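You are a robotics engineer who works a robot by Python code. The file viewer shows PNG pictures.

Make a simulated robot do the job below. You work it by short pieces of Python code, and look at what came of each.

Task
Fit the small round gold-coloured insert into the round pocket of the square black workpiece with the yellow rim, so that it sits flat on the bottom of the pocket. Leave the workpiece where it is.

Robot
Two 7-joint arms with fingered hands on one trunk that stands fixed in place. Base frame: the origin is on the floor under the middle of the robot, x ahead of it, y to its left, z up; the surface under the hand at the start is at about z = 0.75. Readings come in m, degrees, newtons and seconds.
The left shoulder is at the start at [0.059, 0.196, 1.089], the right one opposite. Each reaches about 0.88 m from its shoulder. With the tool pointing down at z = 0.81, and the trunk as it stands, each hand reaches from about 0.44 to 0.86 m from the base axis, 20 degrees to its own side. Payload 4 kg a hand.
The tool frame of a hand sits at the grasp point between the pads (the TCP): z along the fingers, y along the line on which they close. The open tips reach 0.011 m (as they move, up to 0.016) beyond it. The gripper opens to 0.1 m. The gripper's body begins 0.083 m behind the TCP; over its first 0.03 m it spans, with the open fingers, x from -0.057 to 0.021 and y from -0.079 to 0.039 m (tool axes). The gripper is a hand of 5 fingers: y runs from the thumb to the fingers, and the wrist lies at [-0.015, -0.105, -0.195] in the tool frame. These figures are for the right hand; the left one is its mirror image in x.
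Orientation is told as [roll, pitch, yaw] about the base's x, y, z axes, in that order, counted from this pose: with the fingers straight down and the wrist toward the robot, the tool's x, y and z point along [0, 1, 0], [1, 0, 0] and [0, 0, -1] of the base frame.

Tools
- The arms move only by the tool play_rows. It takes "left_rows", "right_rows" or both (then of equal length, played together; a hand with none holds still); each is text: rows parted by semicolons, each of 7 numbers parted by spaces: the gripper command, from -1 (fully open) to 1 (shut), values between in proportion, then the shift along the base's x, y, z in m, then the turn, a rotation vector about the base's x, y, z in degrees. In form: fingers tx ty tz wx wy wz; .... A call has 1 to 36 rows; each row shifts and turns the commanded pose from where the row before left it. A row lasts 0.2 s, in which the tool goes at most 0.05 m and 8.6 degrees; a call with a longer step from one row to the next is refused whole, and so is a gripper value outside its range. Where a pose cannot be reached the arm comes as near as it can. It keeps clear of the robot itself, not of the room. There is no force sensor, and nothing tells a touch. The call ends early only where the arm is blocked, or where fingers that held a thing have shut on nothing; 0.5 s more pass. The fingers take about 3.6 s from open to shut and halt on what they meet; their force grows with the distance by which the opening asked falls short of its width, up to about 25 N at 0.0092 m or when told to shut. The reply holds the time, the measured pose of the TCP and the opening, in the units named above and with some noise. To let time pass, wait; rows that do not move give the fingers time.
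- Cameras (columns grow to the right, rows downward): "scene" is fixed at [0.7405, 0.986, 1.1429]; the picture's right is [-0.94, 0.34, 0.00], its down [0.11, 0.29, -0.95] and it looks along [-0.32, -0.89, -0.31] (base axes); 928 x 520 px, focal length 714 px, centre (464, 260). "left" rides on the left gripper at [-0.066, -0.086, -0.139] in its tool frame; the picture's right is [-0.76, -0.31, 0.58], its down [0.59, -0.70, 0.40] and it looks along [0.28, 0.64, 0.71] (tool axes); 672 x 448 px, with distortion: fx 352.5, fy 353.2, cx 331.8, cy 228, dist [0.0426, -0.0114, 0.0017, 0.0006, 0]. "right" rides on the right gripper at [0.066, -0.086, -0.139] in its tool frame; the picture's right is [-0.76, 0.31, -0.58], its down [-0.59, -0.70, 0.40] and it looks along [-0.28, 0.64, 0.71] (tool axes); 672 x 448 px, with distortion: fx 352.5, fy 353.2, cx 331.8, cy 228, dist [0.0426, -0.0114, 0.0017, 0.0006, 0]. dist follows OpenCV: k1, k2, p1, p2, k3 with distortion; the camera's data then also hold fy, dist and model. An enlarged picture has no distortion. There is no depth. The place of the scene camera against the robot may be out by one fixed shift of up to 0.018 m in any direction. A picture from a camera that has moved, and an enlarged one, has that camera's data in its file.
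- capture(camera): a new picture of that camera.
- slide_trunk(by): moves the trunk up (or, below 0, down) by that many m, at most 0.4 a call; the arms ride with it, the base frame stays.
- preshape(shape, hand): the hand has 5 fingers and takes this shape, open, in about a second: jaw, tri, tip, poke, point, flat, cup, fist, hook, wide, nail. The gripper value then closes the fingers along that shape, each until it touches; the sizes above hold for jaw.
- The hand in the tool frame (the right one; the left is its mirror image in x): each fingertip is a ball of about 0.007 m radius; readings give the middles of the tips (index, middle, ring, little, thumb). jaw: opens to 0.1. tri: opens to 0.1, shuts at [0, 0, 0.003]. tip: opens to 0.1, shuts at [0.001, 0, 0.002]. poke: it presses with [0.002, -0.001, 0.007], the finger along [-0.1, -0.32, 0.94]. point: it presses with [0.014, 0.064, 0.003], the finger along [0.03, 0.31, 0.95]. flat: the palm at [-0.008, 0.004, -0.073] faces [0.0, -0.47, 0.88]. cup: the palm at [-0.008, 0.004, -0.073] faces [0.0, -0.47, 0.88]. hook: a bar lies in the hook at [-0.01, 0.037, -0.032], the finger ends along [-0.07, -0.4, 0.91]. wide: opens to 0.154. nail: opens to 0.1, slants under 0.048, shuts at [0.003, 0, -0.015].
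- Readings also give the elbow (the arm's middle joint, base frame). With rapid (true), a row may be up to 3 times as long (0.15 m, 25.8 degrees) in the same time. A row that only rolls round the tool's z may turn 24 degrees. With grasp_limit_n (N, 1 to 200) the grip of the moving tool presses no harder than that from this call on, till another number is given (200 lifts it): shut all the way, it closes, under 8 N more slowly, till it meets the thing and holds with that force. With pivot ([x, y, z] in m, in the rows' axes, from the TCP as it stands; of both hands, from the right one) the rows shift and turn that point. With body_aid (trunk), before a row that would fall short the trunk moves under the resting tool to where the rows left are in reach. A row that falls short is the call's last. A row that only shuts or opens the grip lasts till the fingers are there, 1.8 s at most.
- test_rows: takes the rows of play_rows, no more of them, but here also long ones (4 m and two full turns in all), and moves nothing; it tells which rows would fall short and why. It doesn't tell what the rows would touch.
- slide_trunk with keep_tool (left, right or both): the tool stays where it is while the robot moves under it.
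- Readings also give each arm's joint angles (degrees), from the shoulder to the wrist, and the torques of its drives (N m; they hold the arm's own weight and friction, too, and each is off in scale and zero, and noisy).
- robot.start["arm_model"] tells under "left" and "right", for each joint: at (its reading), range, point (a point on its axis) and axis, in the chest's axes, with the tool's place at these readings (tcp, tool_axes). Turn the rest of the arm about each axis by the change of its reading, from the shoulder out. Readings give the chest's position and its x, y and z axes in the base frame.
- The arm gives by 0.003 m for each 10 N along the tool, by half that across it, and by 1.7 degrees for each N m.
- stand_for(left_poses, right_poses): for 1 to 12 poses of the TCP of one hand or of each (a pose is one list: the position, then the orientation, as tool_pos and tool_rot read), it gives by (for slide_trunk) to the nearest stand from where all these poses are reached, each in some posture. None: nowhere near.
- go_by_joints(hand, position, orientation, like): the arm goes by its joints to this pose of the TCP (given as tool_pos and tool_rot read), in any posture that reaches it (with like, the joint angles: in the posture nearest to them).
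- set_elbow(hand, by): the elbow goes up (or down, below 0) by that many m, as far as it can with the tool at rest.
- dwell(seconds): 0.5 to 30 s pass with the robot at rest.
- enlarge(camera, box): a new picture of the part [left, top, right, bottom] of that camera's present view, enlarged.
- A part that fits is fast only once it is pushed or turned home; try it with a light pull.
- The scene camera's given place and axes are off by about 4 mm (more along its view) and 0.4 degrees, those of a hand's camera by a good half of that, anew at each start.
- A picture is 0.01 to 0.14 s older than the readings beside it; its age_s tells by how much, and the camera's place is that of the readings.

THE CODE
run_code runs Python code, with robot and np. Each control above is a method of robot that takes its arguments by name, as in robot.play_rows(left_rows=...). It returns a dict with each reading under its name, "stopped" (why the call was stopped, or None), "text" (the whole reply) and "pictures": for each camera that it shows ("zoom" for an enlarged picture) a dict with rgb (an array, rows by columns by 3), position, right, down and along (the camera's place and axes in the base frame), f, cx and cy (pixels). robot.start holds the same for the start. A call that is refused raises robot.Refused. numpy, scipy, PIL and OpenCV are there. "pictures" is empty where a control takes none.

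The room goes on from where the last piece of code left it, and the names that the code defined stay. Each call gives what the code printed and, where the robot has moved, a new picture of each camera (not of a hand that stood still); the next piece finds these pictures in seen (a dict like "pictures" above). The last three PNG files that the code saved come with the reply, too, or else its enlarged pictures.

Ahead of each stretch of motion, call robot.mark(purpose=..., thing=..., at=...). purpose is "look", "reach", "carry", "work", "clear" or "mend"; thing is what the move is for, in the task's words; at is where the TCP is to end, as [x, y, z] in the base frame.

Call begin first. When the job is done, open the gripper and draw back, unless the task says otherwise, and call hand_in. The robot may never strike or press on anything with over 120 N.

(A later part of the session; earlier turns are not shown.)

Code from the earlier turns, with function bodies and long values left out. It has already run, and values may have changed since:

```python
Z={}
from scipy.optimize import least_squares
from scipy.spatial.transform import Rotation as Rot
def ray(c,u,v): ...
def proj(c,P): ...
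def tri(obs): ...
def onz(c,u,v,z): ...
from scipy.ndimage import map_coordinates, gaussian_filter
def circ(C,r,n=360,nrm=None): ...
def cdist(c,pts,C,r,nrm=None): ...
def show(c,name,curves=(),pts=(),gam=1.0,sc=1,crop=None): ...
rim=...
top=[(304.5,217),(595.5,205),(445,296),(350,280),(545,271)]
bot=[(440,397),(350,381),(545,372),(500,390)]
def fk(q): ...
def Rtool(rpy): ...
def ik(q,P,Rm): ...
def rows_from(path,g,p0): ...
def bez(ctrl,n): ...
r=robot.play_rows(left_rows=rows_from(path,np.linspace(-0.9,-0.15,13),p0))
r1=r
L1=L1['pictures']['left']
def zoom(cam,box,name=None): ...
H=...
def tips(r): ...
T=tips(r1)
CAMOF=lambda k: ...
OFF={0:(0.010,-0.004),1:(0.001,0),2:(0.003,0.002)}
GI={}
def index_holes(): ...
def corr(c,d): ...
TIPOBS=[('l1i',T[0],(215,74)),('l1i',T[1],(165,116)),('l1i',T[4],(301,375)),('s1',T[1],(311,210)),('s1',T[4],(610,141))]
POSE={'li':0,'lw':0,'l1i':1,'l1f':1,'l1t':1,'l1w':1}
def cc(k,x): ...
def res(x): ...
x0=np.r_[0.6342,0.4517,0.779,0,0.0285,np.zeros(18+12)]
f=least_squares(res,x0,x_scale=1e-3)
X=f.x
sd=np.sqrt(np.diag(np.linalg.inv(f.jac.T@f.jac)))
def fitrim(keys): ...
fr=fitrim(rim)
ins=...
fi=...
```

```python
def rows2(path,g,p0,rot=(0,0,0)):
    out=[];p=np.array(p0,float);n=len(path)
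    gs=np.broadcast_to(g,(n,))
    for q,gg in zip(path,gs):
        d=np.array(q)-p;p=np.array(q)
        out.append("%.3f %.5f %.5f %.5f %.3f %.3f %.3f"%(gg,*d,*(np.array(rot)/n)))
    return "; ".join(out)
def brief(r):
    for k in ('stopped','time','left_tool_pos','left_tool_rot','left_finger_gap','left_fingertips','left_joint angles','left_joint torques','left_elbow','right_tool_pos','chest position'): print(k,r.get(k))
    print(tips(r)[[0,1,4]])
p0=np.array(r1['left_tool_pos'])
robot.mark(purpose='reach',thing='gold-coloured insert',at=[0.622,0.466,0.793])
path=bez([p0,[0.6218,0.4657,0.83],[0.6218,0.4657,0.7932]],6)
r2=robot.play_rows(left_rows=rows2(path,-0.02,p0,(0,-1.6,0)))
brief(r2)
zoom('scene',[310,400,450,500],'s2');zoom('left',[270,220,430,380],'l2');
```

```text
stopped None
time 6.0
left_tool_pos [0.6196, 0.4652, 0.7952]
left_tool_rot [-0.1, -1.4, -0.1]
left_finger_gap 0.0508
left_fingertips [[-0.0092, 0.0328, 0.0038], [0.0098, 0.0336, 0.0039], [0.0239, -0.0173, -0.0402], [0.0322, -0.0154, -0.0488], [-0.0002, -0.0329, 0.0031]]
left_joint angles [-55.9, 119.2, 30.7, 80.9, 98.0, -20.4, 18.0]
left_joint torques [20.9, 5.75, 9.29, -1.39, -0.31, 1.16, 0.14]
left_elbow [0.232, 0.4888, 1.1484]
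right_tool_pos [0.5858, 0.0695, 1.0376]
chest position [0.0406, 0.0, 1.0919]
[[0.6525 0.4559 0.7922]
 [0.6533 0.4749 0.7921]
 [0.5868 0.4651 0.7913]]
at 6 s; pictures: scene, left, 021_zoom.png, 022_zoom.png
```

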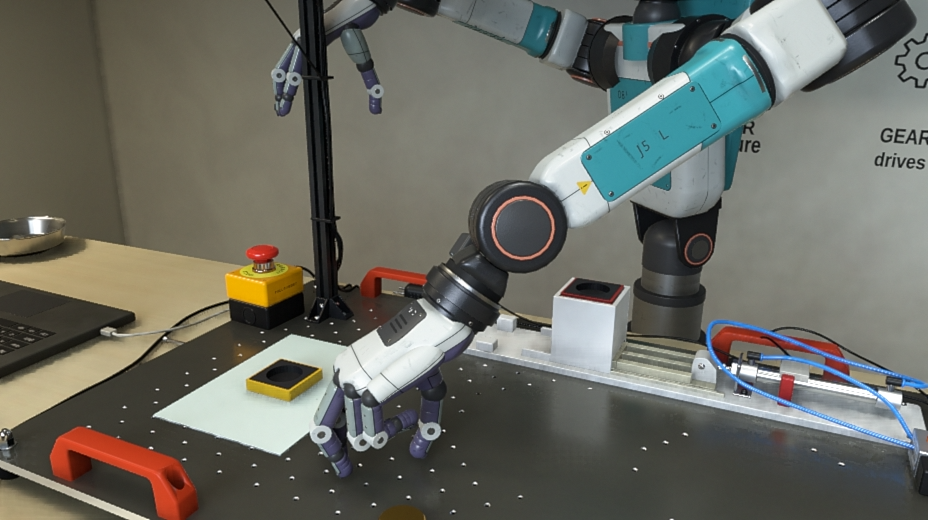

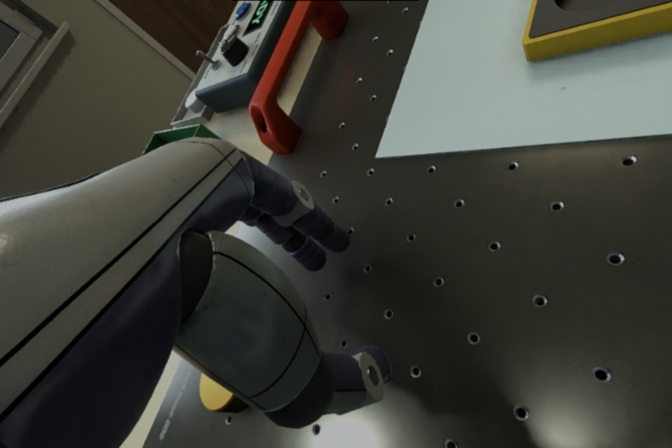

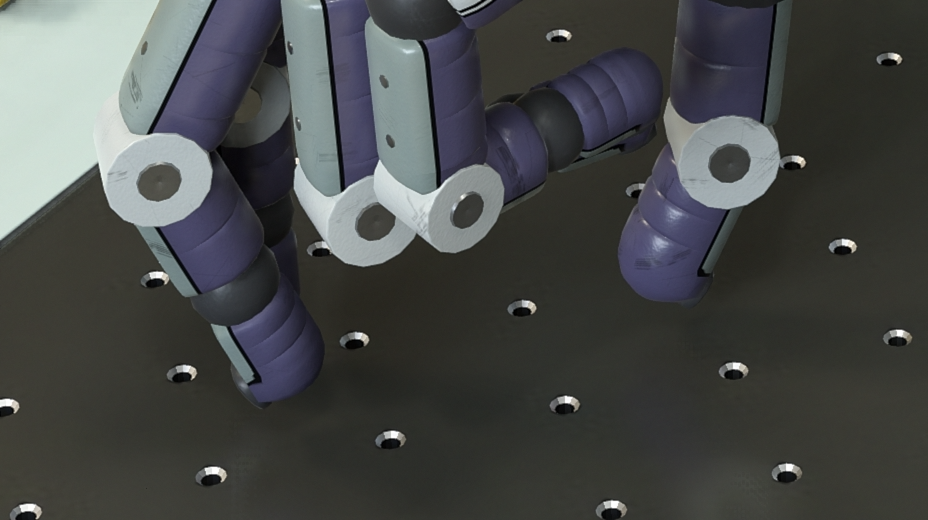

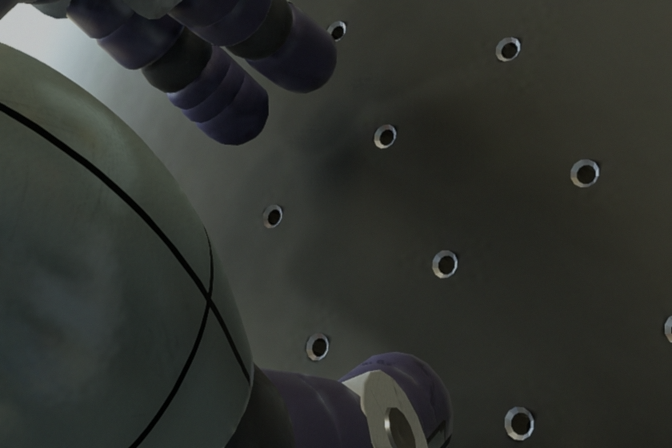

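```python
zoom('scene',[360,475,450,520],'s2i');zoom('left',[170,340,280,440],'l2i')
a=robot.capture(camera='left')['pictures']['left'];Z['l2full']=a
print({k:v for k,v in a.items() if k!='rgb'})
print(onz(cc('l2full',X),222,388,0.7933))
zoom('scene',[225,335,345,425],'s2w');
```

```text
{'position': array([0.5288, 0.4002, 0.9321]), 'right': array([-0.2927, -0.7575, -0.5834]), 'down': array([-0.694 ,  0.5881, -0.4154]), 'along': array([ 0.6577,  0.2834, -0.6979]), 'f': 352.5, 'cx': 331.8, 'cy': 228.0, 'fy': 353.2, 'dist': array([ 0.0426, -0.0114,  0.0017,  0.0006,  0.    ]), 'model': 'radial', 'age_s': 0.026}
[0.6158 0.5521 0.7933]
at 6 s; pictures: 024_zoom.png, 025_zoom.png, 027_zoom.png
```

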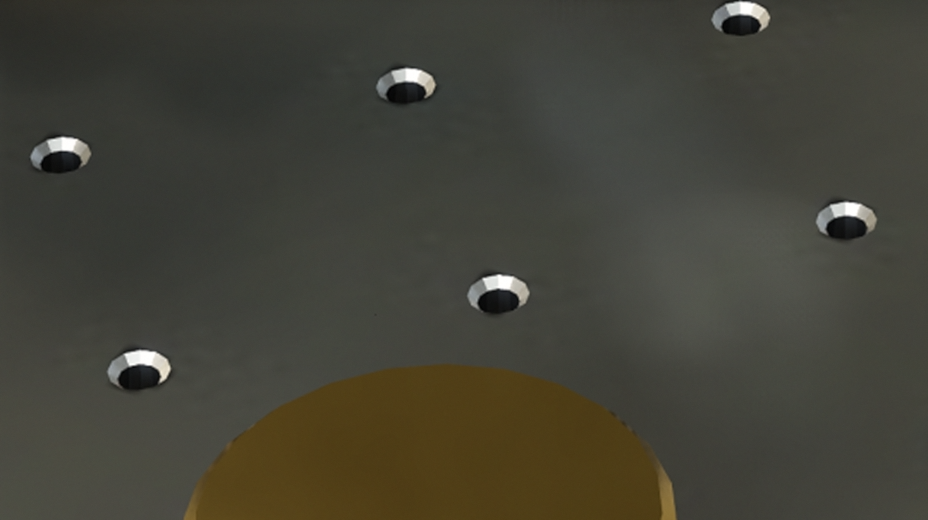

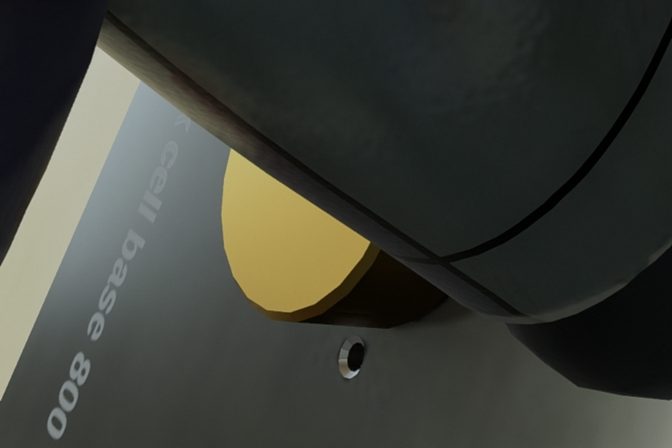

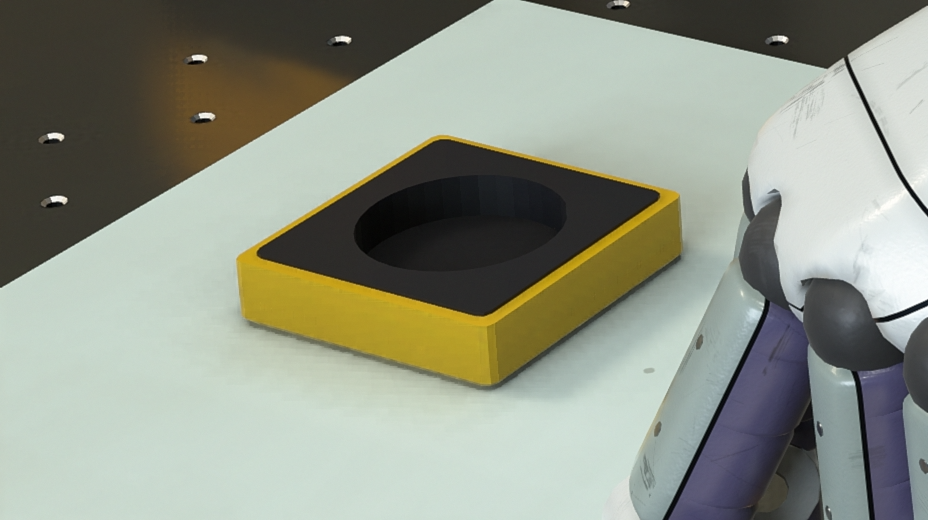

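```python
H['l2']=[(509,49),(385,136),(585,173),(273,216),(444.5,264),(317.5,347),(519.5,423.5)]
H['l2i']=[(351.5,357.5)]
H['s2i']=[(740.5,18),(406,85.5),(60.5,154),(846.5,220),(498,293.5),(139,369.5)]
POSE.update({'l2':2,'l2i':2,'l2full':2})
T2=tips(r2)
TIPOBS+=[('l2',T2[0],(294,52)),('l2',T2[1],(230,106)),('l2',T2[4],(395,408)),('s2',T2[1],(282,358)),('s2',T2[4],(662,260))]
def runBA():
    global X
    index_holes()
    n=max(POSE.values())+1
    f=least_squares(res,np.r_[X,np.zeros(23+6*n-len(X))],x_scale=1e-3);X=f.x
    print('grid',X[:5]);print(X[5:].reshape(-1,6));print('rms',np.sqrt(np.mean(f.fun**2)),np.abs(f.fun).max())
runBA()
zt=X[2]+0.016
t1=[(447,364),(350,375),(270,412),(205,490),(550,380),(610,415),(655,470)]
t2=[(221,205),(229,152),(232,272),(250,299),(282,312),(320,302),(350,275),(369,243)]
for k,t in (('s2i',t1),('l2i',t2)):
    ff=least_squares(lambda p:cdist(cc(k,X),np.array(t)+0.5,[p[0],p[1],zt],p[2]),[0.616,0.553,0.0165],x_scale=1e-3,diff_step=1e-4);print(k,ff.x,np.abs(ff.fun).max())
for nm,uv,y in (('ring knuckle',(362,214),0.492),('little knuckle',(455,207),0.508)):
    o,d=ray(cc('s2',X),*uv);print(nm,o+d*(y-o[1])/d[1])
print(robot.test_rows(left_rows="-0.1 0 0.02 0.025 0 0 0; -0.1 -0.004 0.068 0 0 0 0; -0.1 0 0 -0.028 0 0 0; 1 0 0 0.04 0 0 0; 1 0.064 -0.263 0 0 0 0; 1 0 0 -0.03 0 0 0")['text'])
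```

```text
grid [0.6361 0.4527 0.7776 0.0016 0.0283]
[[-0.0122 -0.0088 -0.0064  0.0058  0.0056  0.0083]
 [ 0.0037  0.0009 -0.0031  0.0009  0.0015  0.0013]
 [-0.0018 -0.0009 -0.0003  0.0019  0.0017  0.0019]
 [-0.0001  0.     -0.0001  0.0001  0.0005  0.0004]
 [-0.0004  0.0001  0.0001  0.0002  0.0002  0.0002]
 [ 0.0005 -0.0001 -0.     -0.0003 -0.0007 -0.0005]]
rms 0.6136300530504823 2.5171198121937013
s2i [0.6241 0.552  0.0163] 2.013114297360656
l2i [0.6243 0.5522 0.0165] 1.6054939468343248
ring knuckle [0.641  0.492  0.8262]
little knuckle [0.6302 0.508  0.8348]
every row is in reach
left fingertips at the last pose, as now bent (base frame): [[0.713, 0.281, 0.799], [0.713, 0.299, 0.799], [0.661, 0.314, 0.842], [0.662, 0.323, 0.85], [0.647, 0.29, 0.798]]
at 6 s; pictures: scene
```

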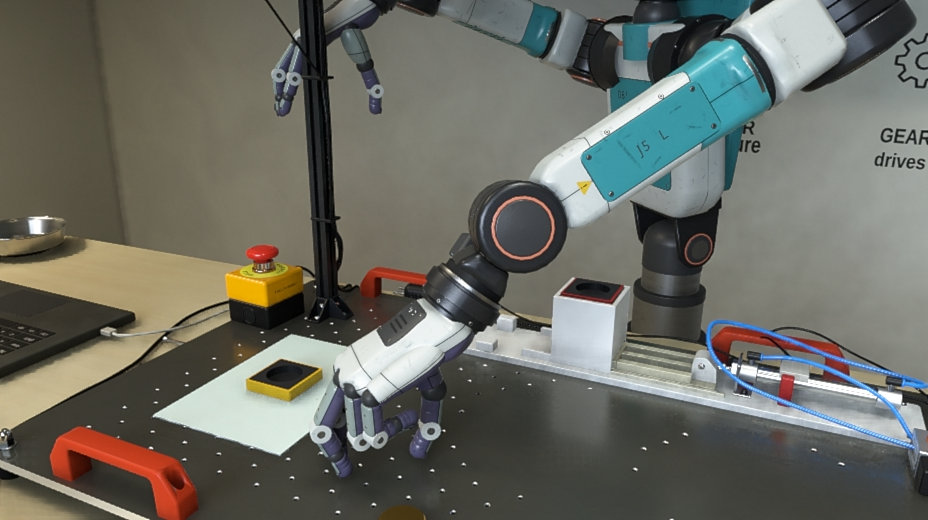

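```python
cmd=np.array([0.620,0.4654,0.7943])
tgt=np.array([0.6242,0.5521,0.7924])
robot.mark(purpose='mend',thing='gold-coloured insert',at=tgt.tolist())
path=bez([cmd,[0.624,0.485,0.822],[0.6242,0.547,0.828],tgt],8)
r3=robot.play_rows(left_rows=rows2(path,-0.02,cmd));cmd=tgt.copy()
brief(r3)
zoom('scene',[335,440,475,520],'s3');zoom('left',[270,220,430,380],'l3');
```

```text
stopped None
time 8.1
left_tool_pos [0.6223, 0.5511, 0.7929]
left_tool_rot [0.0, -1.4, -0.1]
left_finger_gap 0.051
left_fingertips [[-0.0092, 0.0328, 0.0038], [0.0098, 0.0336, 0.0039], [0.0239, -0.0173, -0.0402], [0.0322, -0.0154, -0.0488], [-0.0002, -0.0329, 0.0031]]
left_joint angles [-65.5, 117.5, 38.9, 62.9, 129.4, -25.5, -19.9]
left_joint torques [21.82, 4.15, 8.41, -2.14, -0.05, 1.21, 0.04]
left_elbow [0.2319, 0.4925, 1.118]
right_tool_pos [0.5857, 0.0695, 1.0375]
chest position [0.0397, 0.0005, 1.0917]
[[0.6552 0.5418 0.7899]
 [0.656  0.5608 0.7898]
 [0.5895 0.551  0.789 ]]
at 8 s; pictures: scene, left, 031_zoom.png, 032_zoom.png
```

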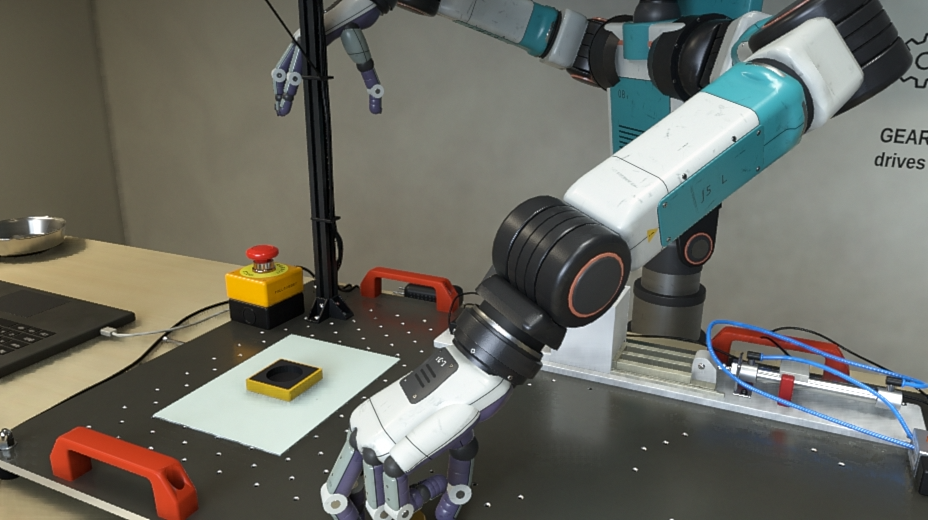

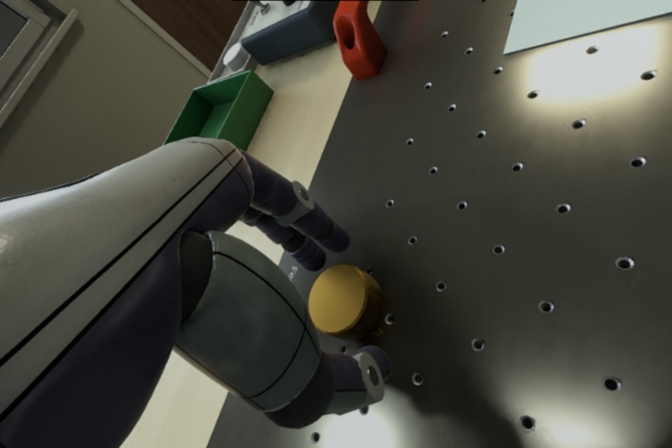

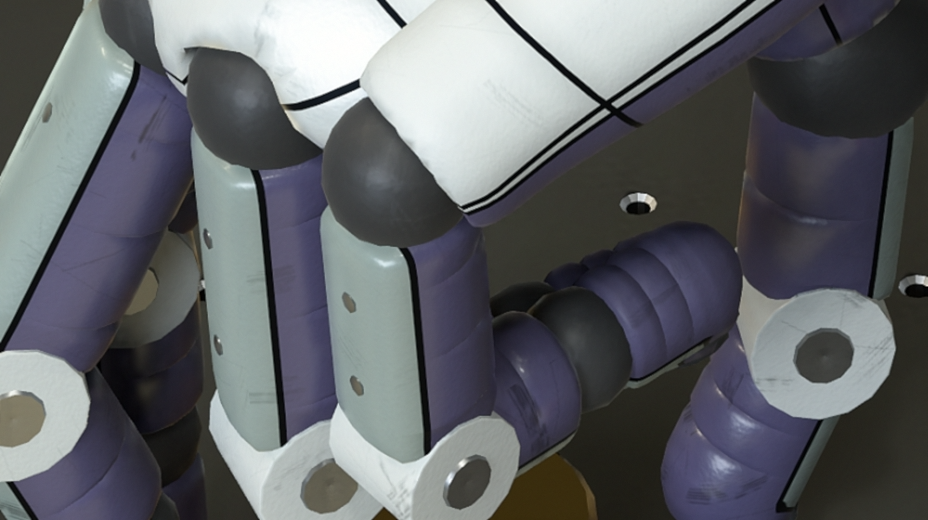

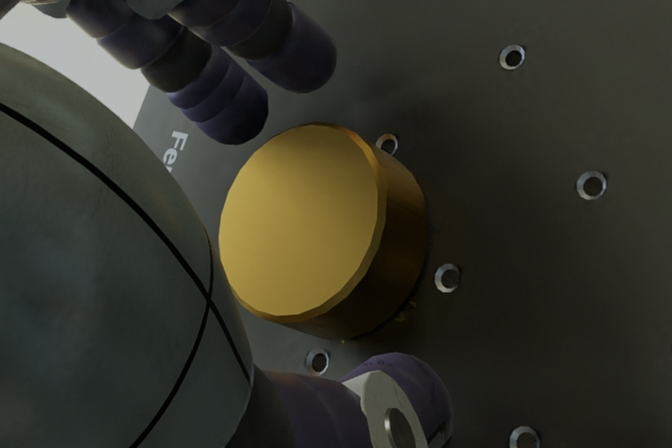

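```python
robot.mark(purpose='reach',thing='gold-coloured insert',at=cmd.tolist())
r4=robot.play_rows(left_rows="1 0 0 0 0 0 0",grasp_limit_n=9)
brief(r4)
zoom('left',[270,220,430,380],'l4');
```

```text
stopped None
time 10.2
left_tool_pos [0.6223, 0.5512, 0.7931]
left_tool_rot [0.0, -1.4, -0.1]
left_finger_gap 0.0287
left_fingertips [[-0.0088, 0.019, 0.0043], [0.0089, 0.022, 0.0026], [0.0227, -0.0176, -0.0475], [0.0325, -0.0186, -0.0557], [0.0005, -0.0228, 0.0037]]
left_joint angles [-65.4, 117.4, 38.8, 63.0, 129.3, -25.5, -19.8]
left_joint torques [20.63, 4.61, 9.24, -2.82, 0.07, 1.2, 0.11]
left_elbow [0.2319, 0.4925, 1.118]
right_tool_pos [0.5857, 0.0696, 1.0376]
chest position [0.0398, 0.0006, 1.0916]
[[0.6414 0.5424 0.7893]
 [0.6444 0.5601 0.791 ]
 [0.5996 0.5517 0.7888]]
at 10 s; pictures: scene, left, 035_zoom.png
```

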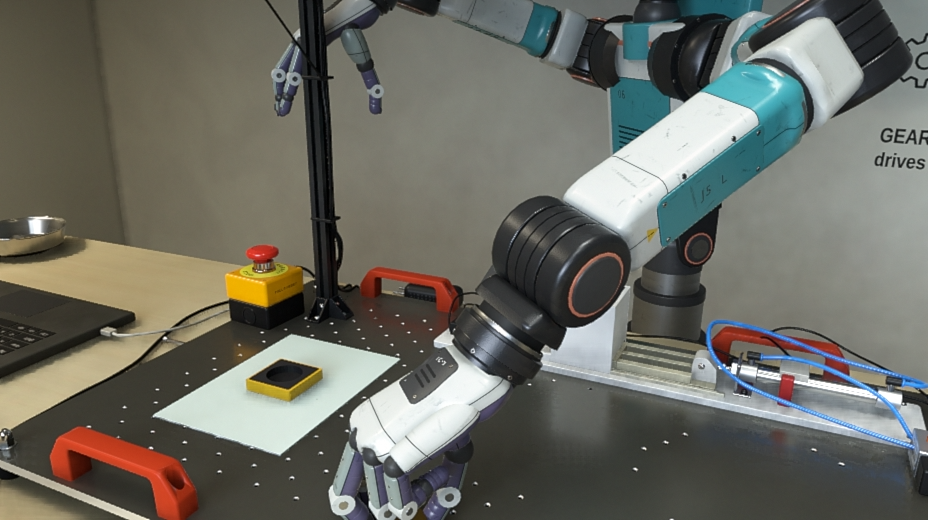

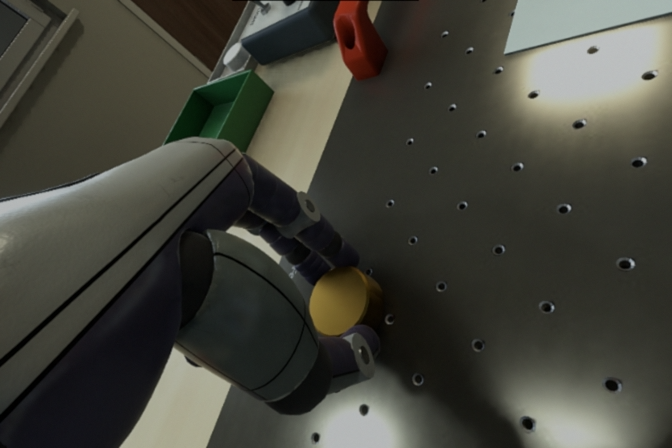

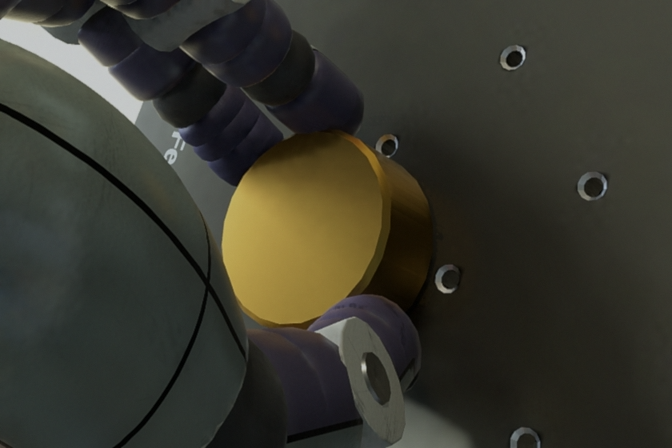

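```python
fr=fitrim(rim);print('rim',fr.x)
t4=[(222,250),(232,200),(262,155),(325,130),(383,170),(391,205),(382,255),(360,288),(270,324)]
ff=least_squares(lambda p:cdist(cc('l4',X),np.array(t4)+0.5,[p[0],p[1],X[2]+0.015],p[2]),[0.622,0.552,0.0175],x_scale=1e-3,diff_step=1e-4);print(ff.x,np.abs(ff.fun).max())
off=ff.x[:2]-np.array(r4['left_tool_pos'][:2]);print('offset in hand',off)
tgt=np.r_[fr.x[:2]-np.clip(off,-0.003,0.003),0.819]
robot.mark(purpose='carry',thing='gold-coloured insert',at=[float(tgt[0]),float(tgt[1]),0.804])
path=bez([cmd,cmd+[0,0,0.045],cmd+[0,-0.01,0.065],tgt+[0,0.015,0.035],tgt],16)
r5=robot.play_rows(left_rows=rows2(path,1,cmd));cmd=tgt.copy();print(cmd)
brief(r5)
zoom('scene',[235,325,335,410],'s5');zoom('left',[280,230,440,380],'l5');zoom('right',[0,105,110,205],'r5');
```

```text
rim [0.6802 0.2902 0.793  0.0185]
[0.6237 0.5535 0.0172] 2.036962005426212
offset in hand [0.0014 0.0023]
[0.6788 0.2879 0.819 ]
stopped None
time 13.9
left_tool_pos [0.6777, 0.2876, 0.82]
left_tool_rot [-0.1, -1.7, 0.1]
left_finger_gap 0.0265
left_fingertips [[-0.0088, 0.019, 0.0043], [0.0081, 0.0221, 0.0038], [0.0228, -0.0187, -0.0548], [0.031, -0.017, -0.0629], [0.0005, -0.0228, 0.0037]]
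left_joint angles [-54.0, 144.8, 25.6, 86.0, 76.7, -20.0, 65.7]
left_joint torques [26.52, 4.1, 8.43, -3.7, -0.59, 0.56, 0.08]
left_elbow [0.3257, 0.3841, 1.2028]
right_tool_pos [0.5859, 0.0695, 1.0375]
chest position [0.0401, 0.0004, 1.0912]
[[0.6968 0.2788 0.8163]
 [0.6999 0.2957 0.8168]
 [0.655  0.2881 0.8156]]
at 14 s; pictures: scene, left, 038_zoom.png, 039_zoom.png, 040_zoom.png
```

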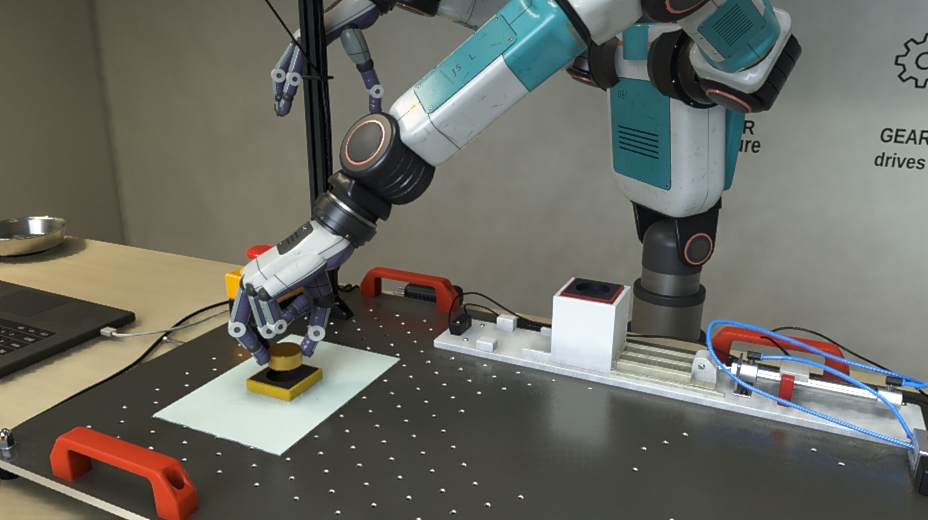

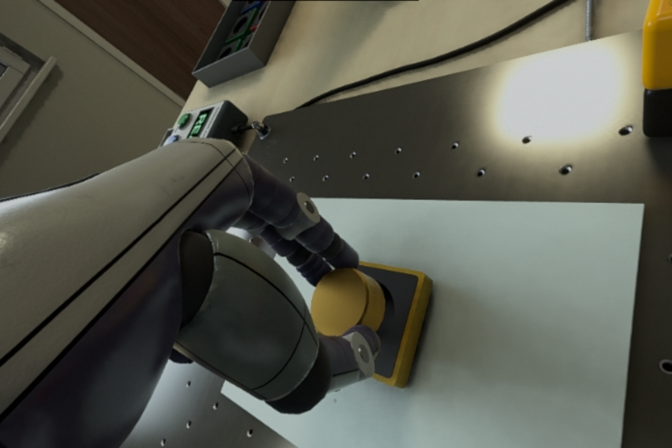

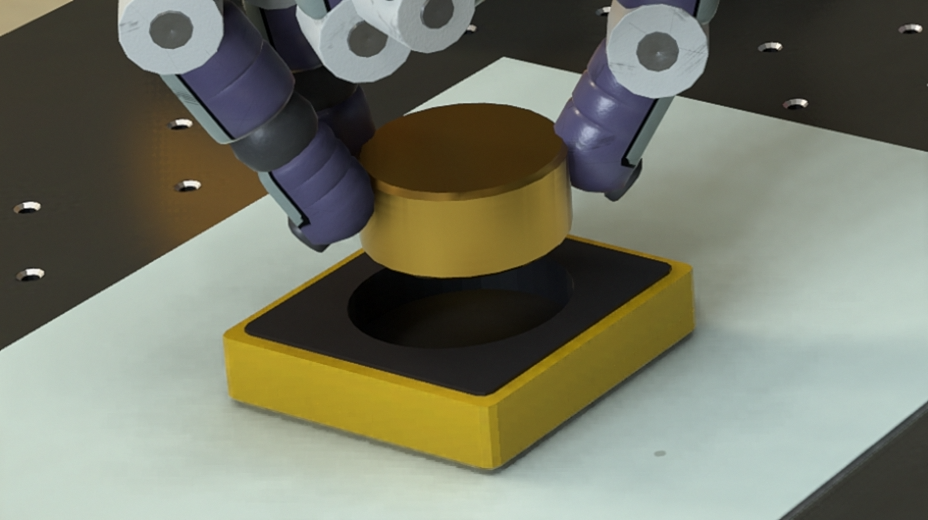

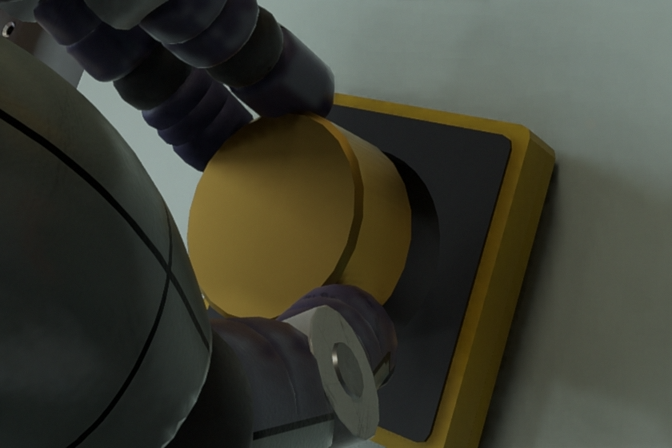

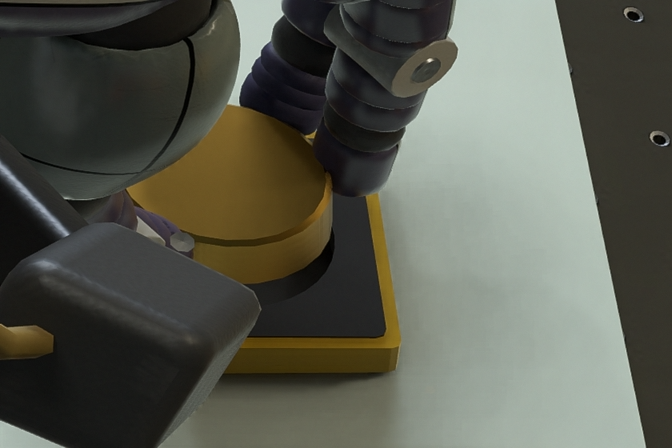

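```python
PC=fr.x[:3].copy();PR=fr.x[3]
def snap(c,C,r,arcs,nrm=None,w=5,step=4):
    """edge points near a projected circle; arcs in degrees of the base frame"""
    im=gaussian_filter((c['rgb']/255.)**0.5,(0.8,0.8,0))
    q=proj(c,circ(C,r,360,nrm));out=[]
    for a,b in arcs:
        for i in range(a,b+1,step):
            p=q[i%360];tg=q[(i+1)%360]-q[(i-1)%360];tg/=np.linalg.norm(tg);n=np.array([tg[1],-tg[0]])
            s=np.arange(-w,w+0.01,0.25)
            pr=0
            for o in (-2,-1,0,1,2):
                pts=p+s[:,None]*n+o*tg-0.5
                pr=pr+np.stack([map_coordinates(im[...,k],[pts[:,1],pts[:,0]],order=3,prefilter=False) for k in range(3)],1)
            g=np.linalg.norm(np.gradient(pr,axis=0),axis=1);j=g.argmax()
            if 0<j<len(s)-1: out.append(p+s[j]*n)
    return np.array(out)
rim5={'s5':[(348,306),(360,284),(380,269),(375,335),(440,347.5),(500,338),(550,314),(572,284),(560,262)],
      'l5':[(384,151),(410,169),(430,197),(440,240)],
      'r5':[(335,243),(329,268),(310,288),(280,301),(262,305)]}
for k in rim5:
    c=cc(k,X);print(k,cdist(c,np.array(rim5[k])+.5,PC,PR))
ins5={'s5':dict(top=[(483,103),(430,109),(390,123),(530,110),(445,192.5),(500,186),(400,187),(545,167)],wall=[(445,200),(400,195),(500,193),(545,175)],bot=[(445,277.5),(400,272),(375,261),(500,271),(545,255)]),
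      'l5':dict(top=[(188.5,225),(198,182),(225,143),(354,205),(350,165),(346,247),(329,280)],wall=[(363,205),(358,167),(354,250),(338,282),(222,314)],bot=[(411.5,220),(406,187),(407,260),(394,287)]),
      'r5':dict(top=[(235,239),(280,234),(310,218),(326,182),(200,233)],wall=[(235,246),(280,241),(312,224),(331,195),(200,241)],bot=[(255,283),(290,275),(320,255)])}
def fitins(ins5,rim5,p0):
    ks=list(ins5)
    def cams(p): 
        out={}
        for i,k in enumerate(ks):
            c=cc(k,X);out[k]=corr(c,np.r_[p[7+2*i]*c['right']+p[8+2*i]*c['down'],0,0,0])
        return out
    def rr(p):
        nrm=[p[3],p[4],0];ax=Rot.from_rotvec(nrm).apply([0,0,1]);out=[]
        for k,c in cams(p).items():
            if k in rim5: out.append(cdist(c,np.array(rim5[k])+.5,PC,PR))
            for nm,h,r_ in (('top',p[6],p[5]-0.001),('wall',p[6]-0.001,p[5]),('bot',0.001,p[5])):
                if ins5[k].get(nm): out.append(cdist(c,np.array(ins5[k][nm])+.5,p[:3]+ax*h,r_,nrm))
        out.append(p[7:]/0.0008);out.append([(p[5]-0.0175)/0.0002,(p[6]-0.016)/0.0002])
        return np.concatenate(out)
    def jac(p):
        return np.stack([(rr(p+e*2e-5)-rr(p-e*2e-5))/4e-5 for e in np.eye(len(p))],1)
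    f=least_squares(rr,np.r_[p0,0,0,0.0175,0.016,np.zeros(2*len(ks))],jac=jac,x_scale=1e-3,loss='soft_l1')
    sd=np.sqrt(np.diag(np.linalg.inv(f.jac.T@f.jac)))
    print('bottom centre - rim centre (mm)',(f.x[:3]-PC)*1e3,'+-',sd[:3]*1e3,'tilt deg',np.degrees(f.x[3:5]),'+-',np.degrees(sd[3:5]),'r,h',f.x[5:7]*1e3,'cam',f.x[7:]*1e3,'rms',np.sqrt(np.mean(f.fun**2)))
    p=f.x;nrm=[p[3],p[4],0];ax=Rot.from_rotvec(nrm).apply([0,0,1])
    for k,c in cams(p).items():
        show(c,k+'.png',[circ(PC,PR),circ(p[:3]+ax*0.001,p[5],360,nrm),circ(p[:3]+ax*(p[6]-0.001),p[5],360,nrm),circ(p[:3]+ax*p[6],p[5]-0.001,360,nrm)],gam=0.6,sc=1.5)
    return p
p5=fitins(ins5,rim5,[0.679,0.290,0.8045])
```

```text
s5 [ 0.2447 -0.3623 -1.1551  2.8448  0.6112  1.8294  3.8799  1.3282 -1.5507]
l5 [-5.2399 -1.7596 -0.5116 -0.0997]
r5 [-1.0636 -1.2043 -0.3823  1.1072  1.1928]
bottom centre - rim centre (mm) [-1.7643 -1.6516 10.3572] +- [0.2087 0.1443 0.1396] tilt deg [-1.7164 -0.8518] +- [0.2781 0.4126] r,h [17.4078 16.2114] cam [-0.0557  0.2837  0.2194  0.8535 -0.4833  0.3462] rms 0.8316633992365763
at 14 s; pictures: s5.png, l5.png, r5.png
```

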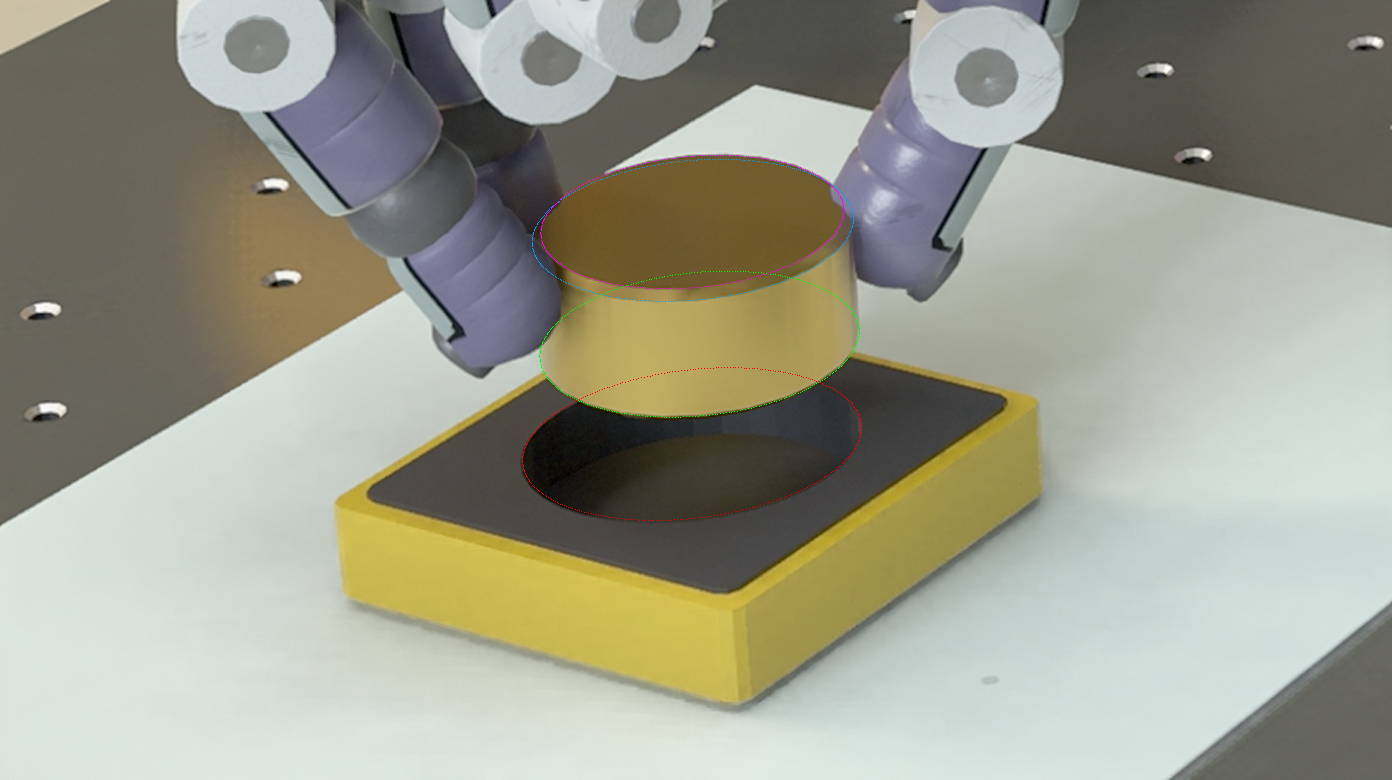

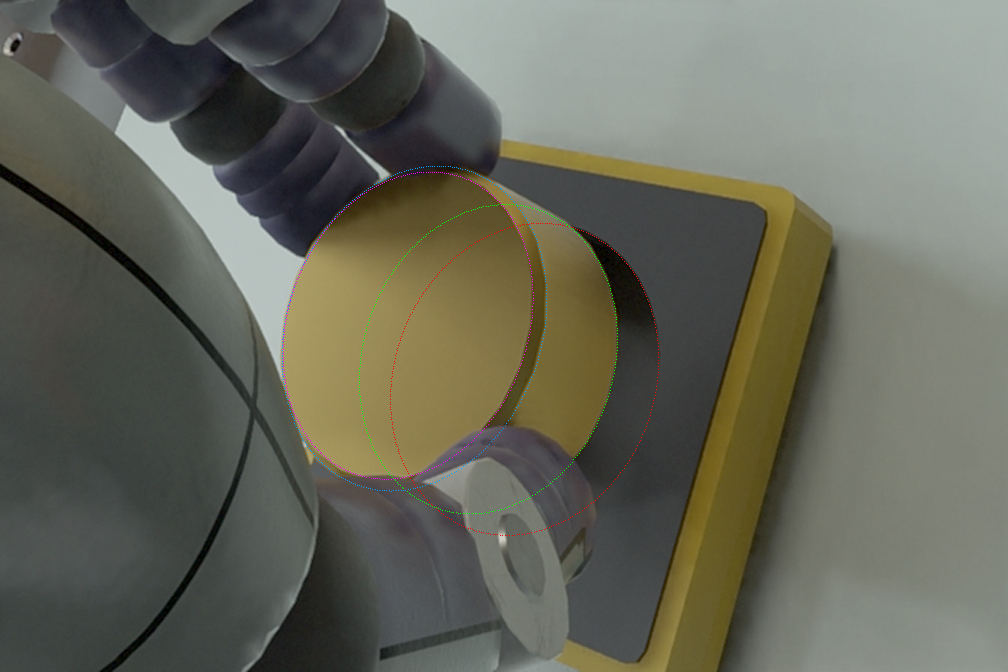

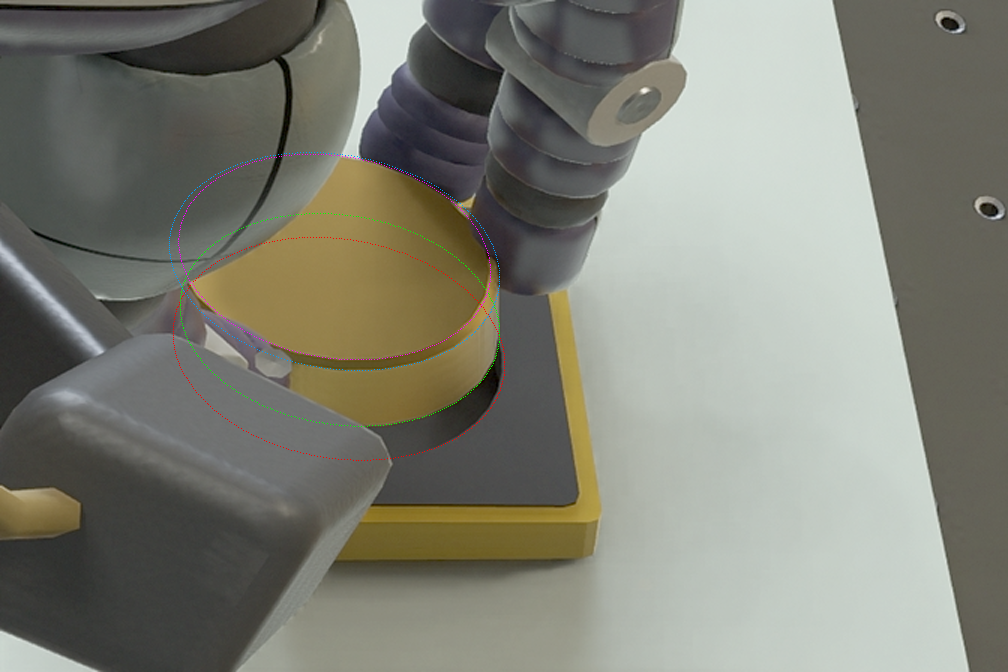

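```python
tgt=cmd+[0.0019,0.0013,-0.0083]
robot.mark(purpose='carry',thing='gold-coloured insert',at=[float(tgt[0]),float(tgt[1]),0.804])
path=bez([cmd,cmd+[0.0019,0.0013,-0.003],tgt],3)
r6=robot.play_rows(left_rows=rows2(path,1,cmd,(1.1,0.5,0)));cmd=tgt.copy();print(cmd)
brief(r6)
zoom('scene',[235,325,335,410],'s6');zoom('left',[280,230,440,380],'l6');zoom('right',[0,105,110,205],'r6');
```

```text
[0.6807 0.2892 0.8107]
stopped None
time 15.0
left_tool_pos [0.6797, 0.2883, 0.8119]
left_tool_rot [1.2, -1.0, 0.0]
left_finger_gap 0.0252
left_fingertips [[-0.0088, 0.019, 0.0043], [0.0086, 0.021, 0.0034], [0.0228, -0.0187, -0.0548], [0.031, -0.017, -0.0629], [0.0005, -0.0228, 0.0037]]
left_joint angles [-57.0, 142.5, 31.1, 85.0, 75.3, -24.5, 62.7]
left_joint torques [27.2, 2.51, 8.95, -2.84, -0.63, 0.76, 0.05]
left_elbow [0.325, 0.393, 1.185]
right_tool_pos [0.5858, 0.0695, 1.0376]
chest position [0.0404, -0.0002, 1.0912]
[[0.6988 0.2796 0.8077]
 [0.7008 0.297  0.809 ]
 [0.657  0.2889 0.8078]]
at 15 s; pictures: scene, left, 043_zoom.png, 044_zoom.png, 045_zoom.png
```

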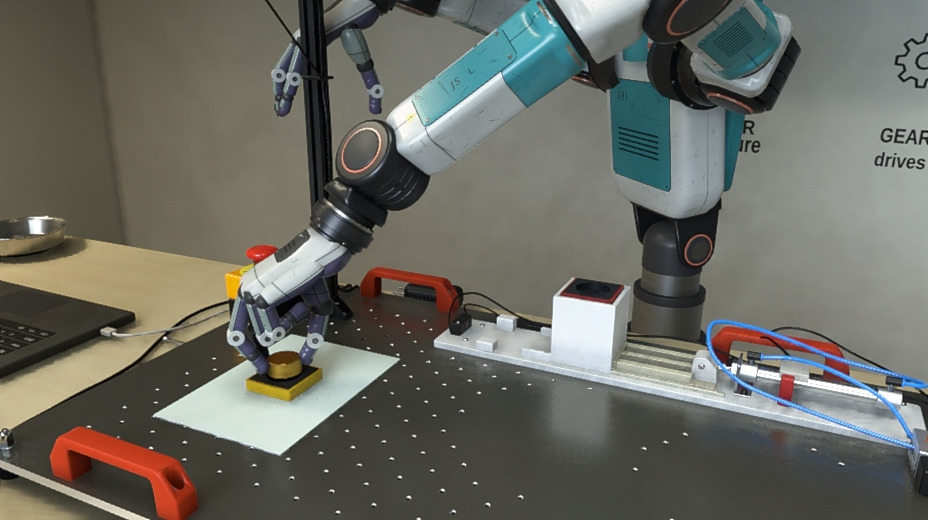

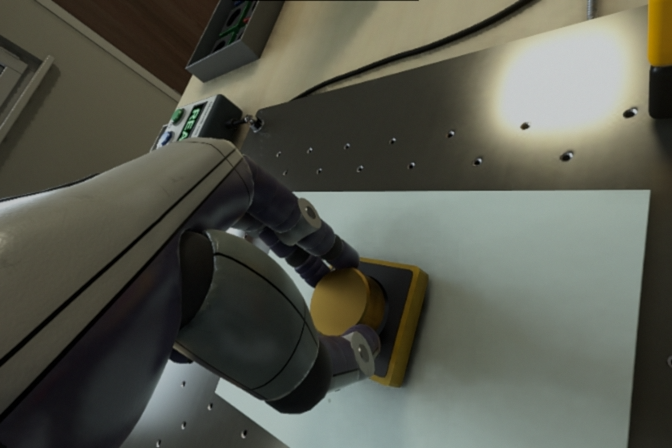

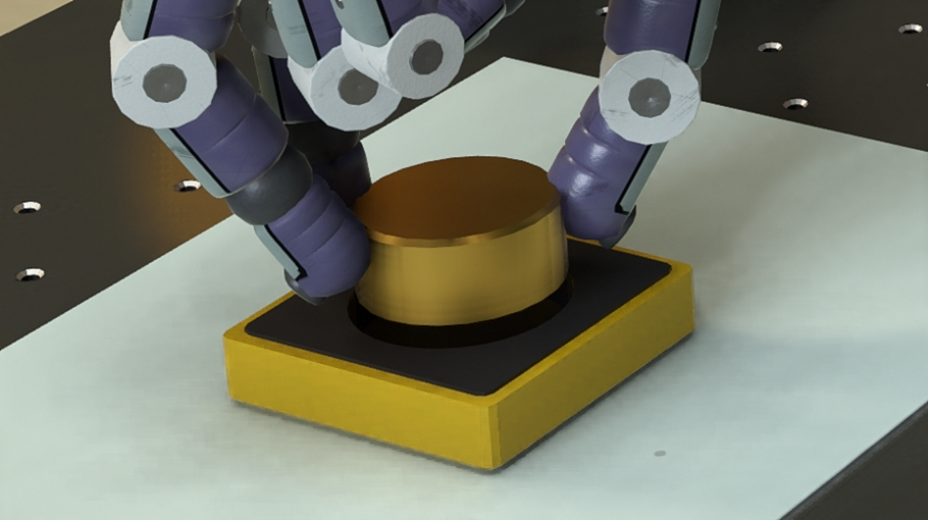

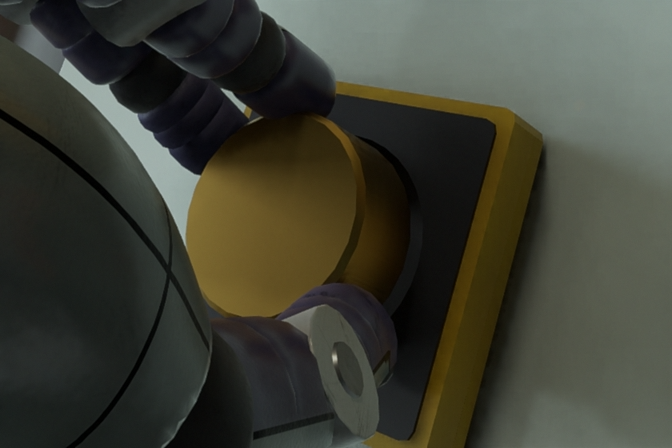

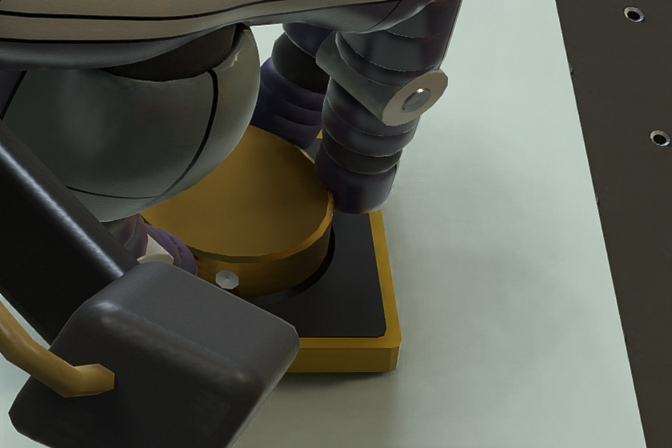

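```python
rim6={'s6':rim5['s5'],'r6':rim5['r5'],'l6':[(360,138),(385,149),(406,171),(419,200),(422,235),(415,275),(400,305)]}
ins6={'s6':dict(top=[(478,156),(425,162),(385,177),(525,162),(440,239),(495,230),(395,236),(540,212)],wall=[(440,247),(395,244),(495,238),(540,220)],bot=[(440,325.5),(395,321),(370,311),(495,318),(542,300)]),
      'l6':dict(top=[(187,227),(197,182),(224,143),(356,205),(351,165),(347,247),(330,279)],wall=[(365,205),(360,167),(356,250),(339,281),(222,313)],bot=[(410,220),(405,188),(405,260),(393,286)]),
      'r6':dict(top=[(240,257),(285,251),(315,233),(327,200),(205,252)],wall=[(240,264),(285,258),(317,239),(333,212),(205,259)],bot=[(255,296),(290,288),(320,267)])}
p6=fitins(ins6,rim6,[0.680,0.290,0.795])
```

```text
bottom centre - rim centre (mm) [-0.0502 -0.1341  1.8649] +- [0.1927 0.138  0.131 ] tilt deg [ 1.2884 -0.3677] +- [0.2683 0.4103] r,h [17.4272 16.058 ] cam [-0.0492  0.2866  1.0386 -0.3939 -0.2252  0.117 ] rms 0.747651886633415
at 15 s; pictures: s6.png, l6.png, r6.png
```

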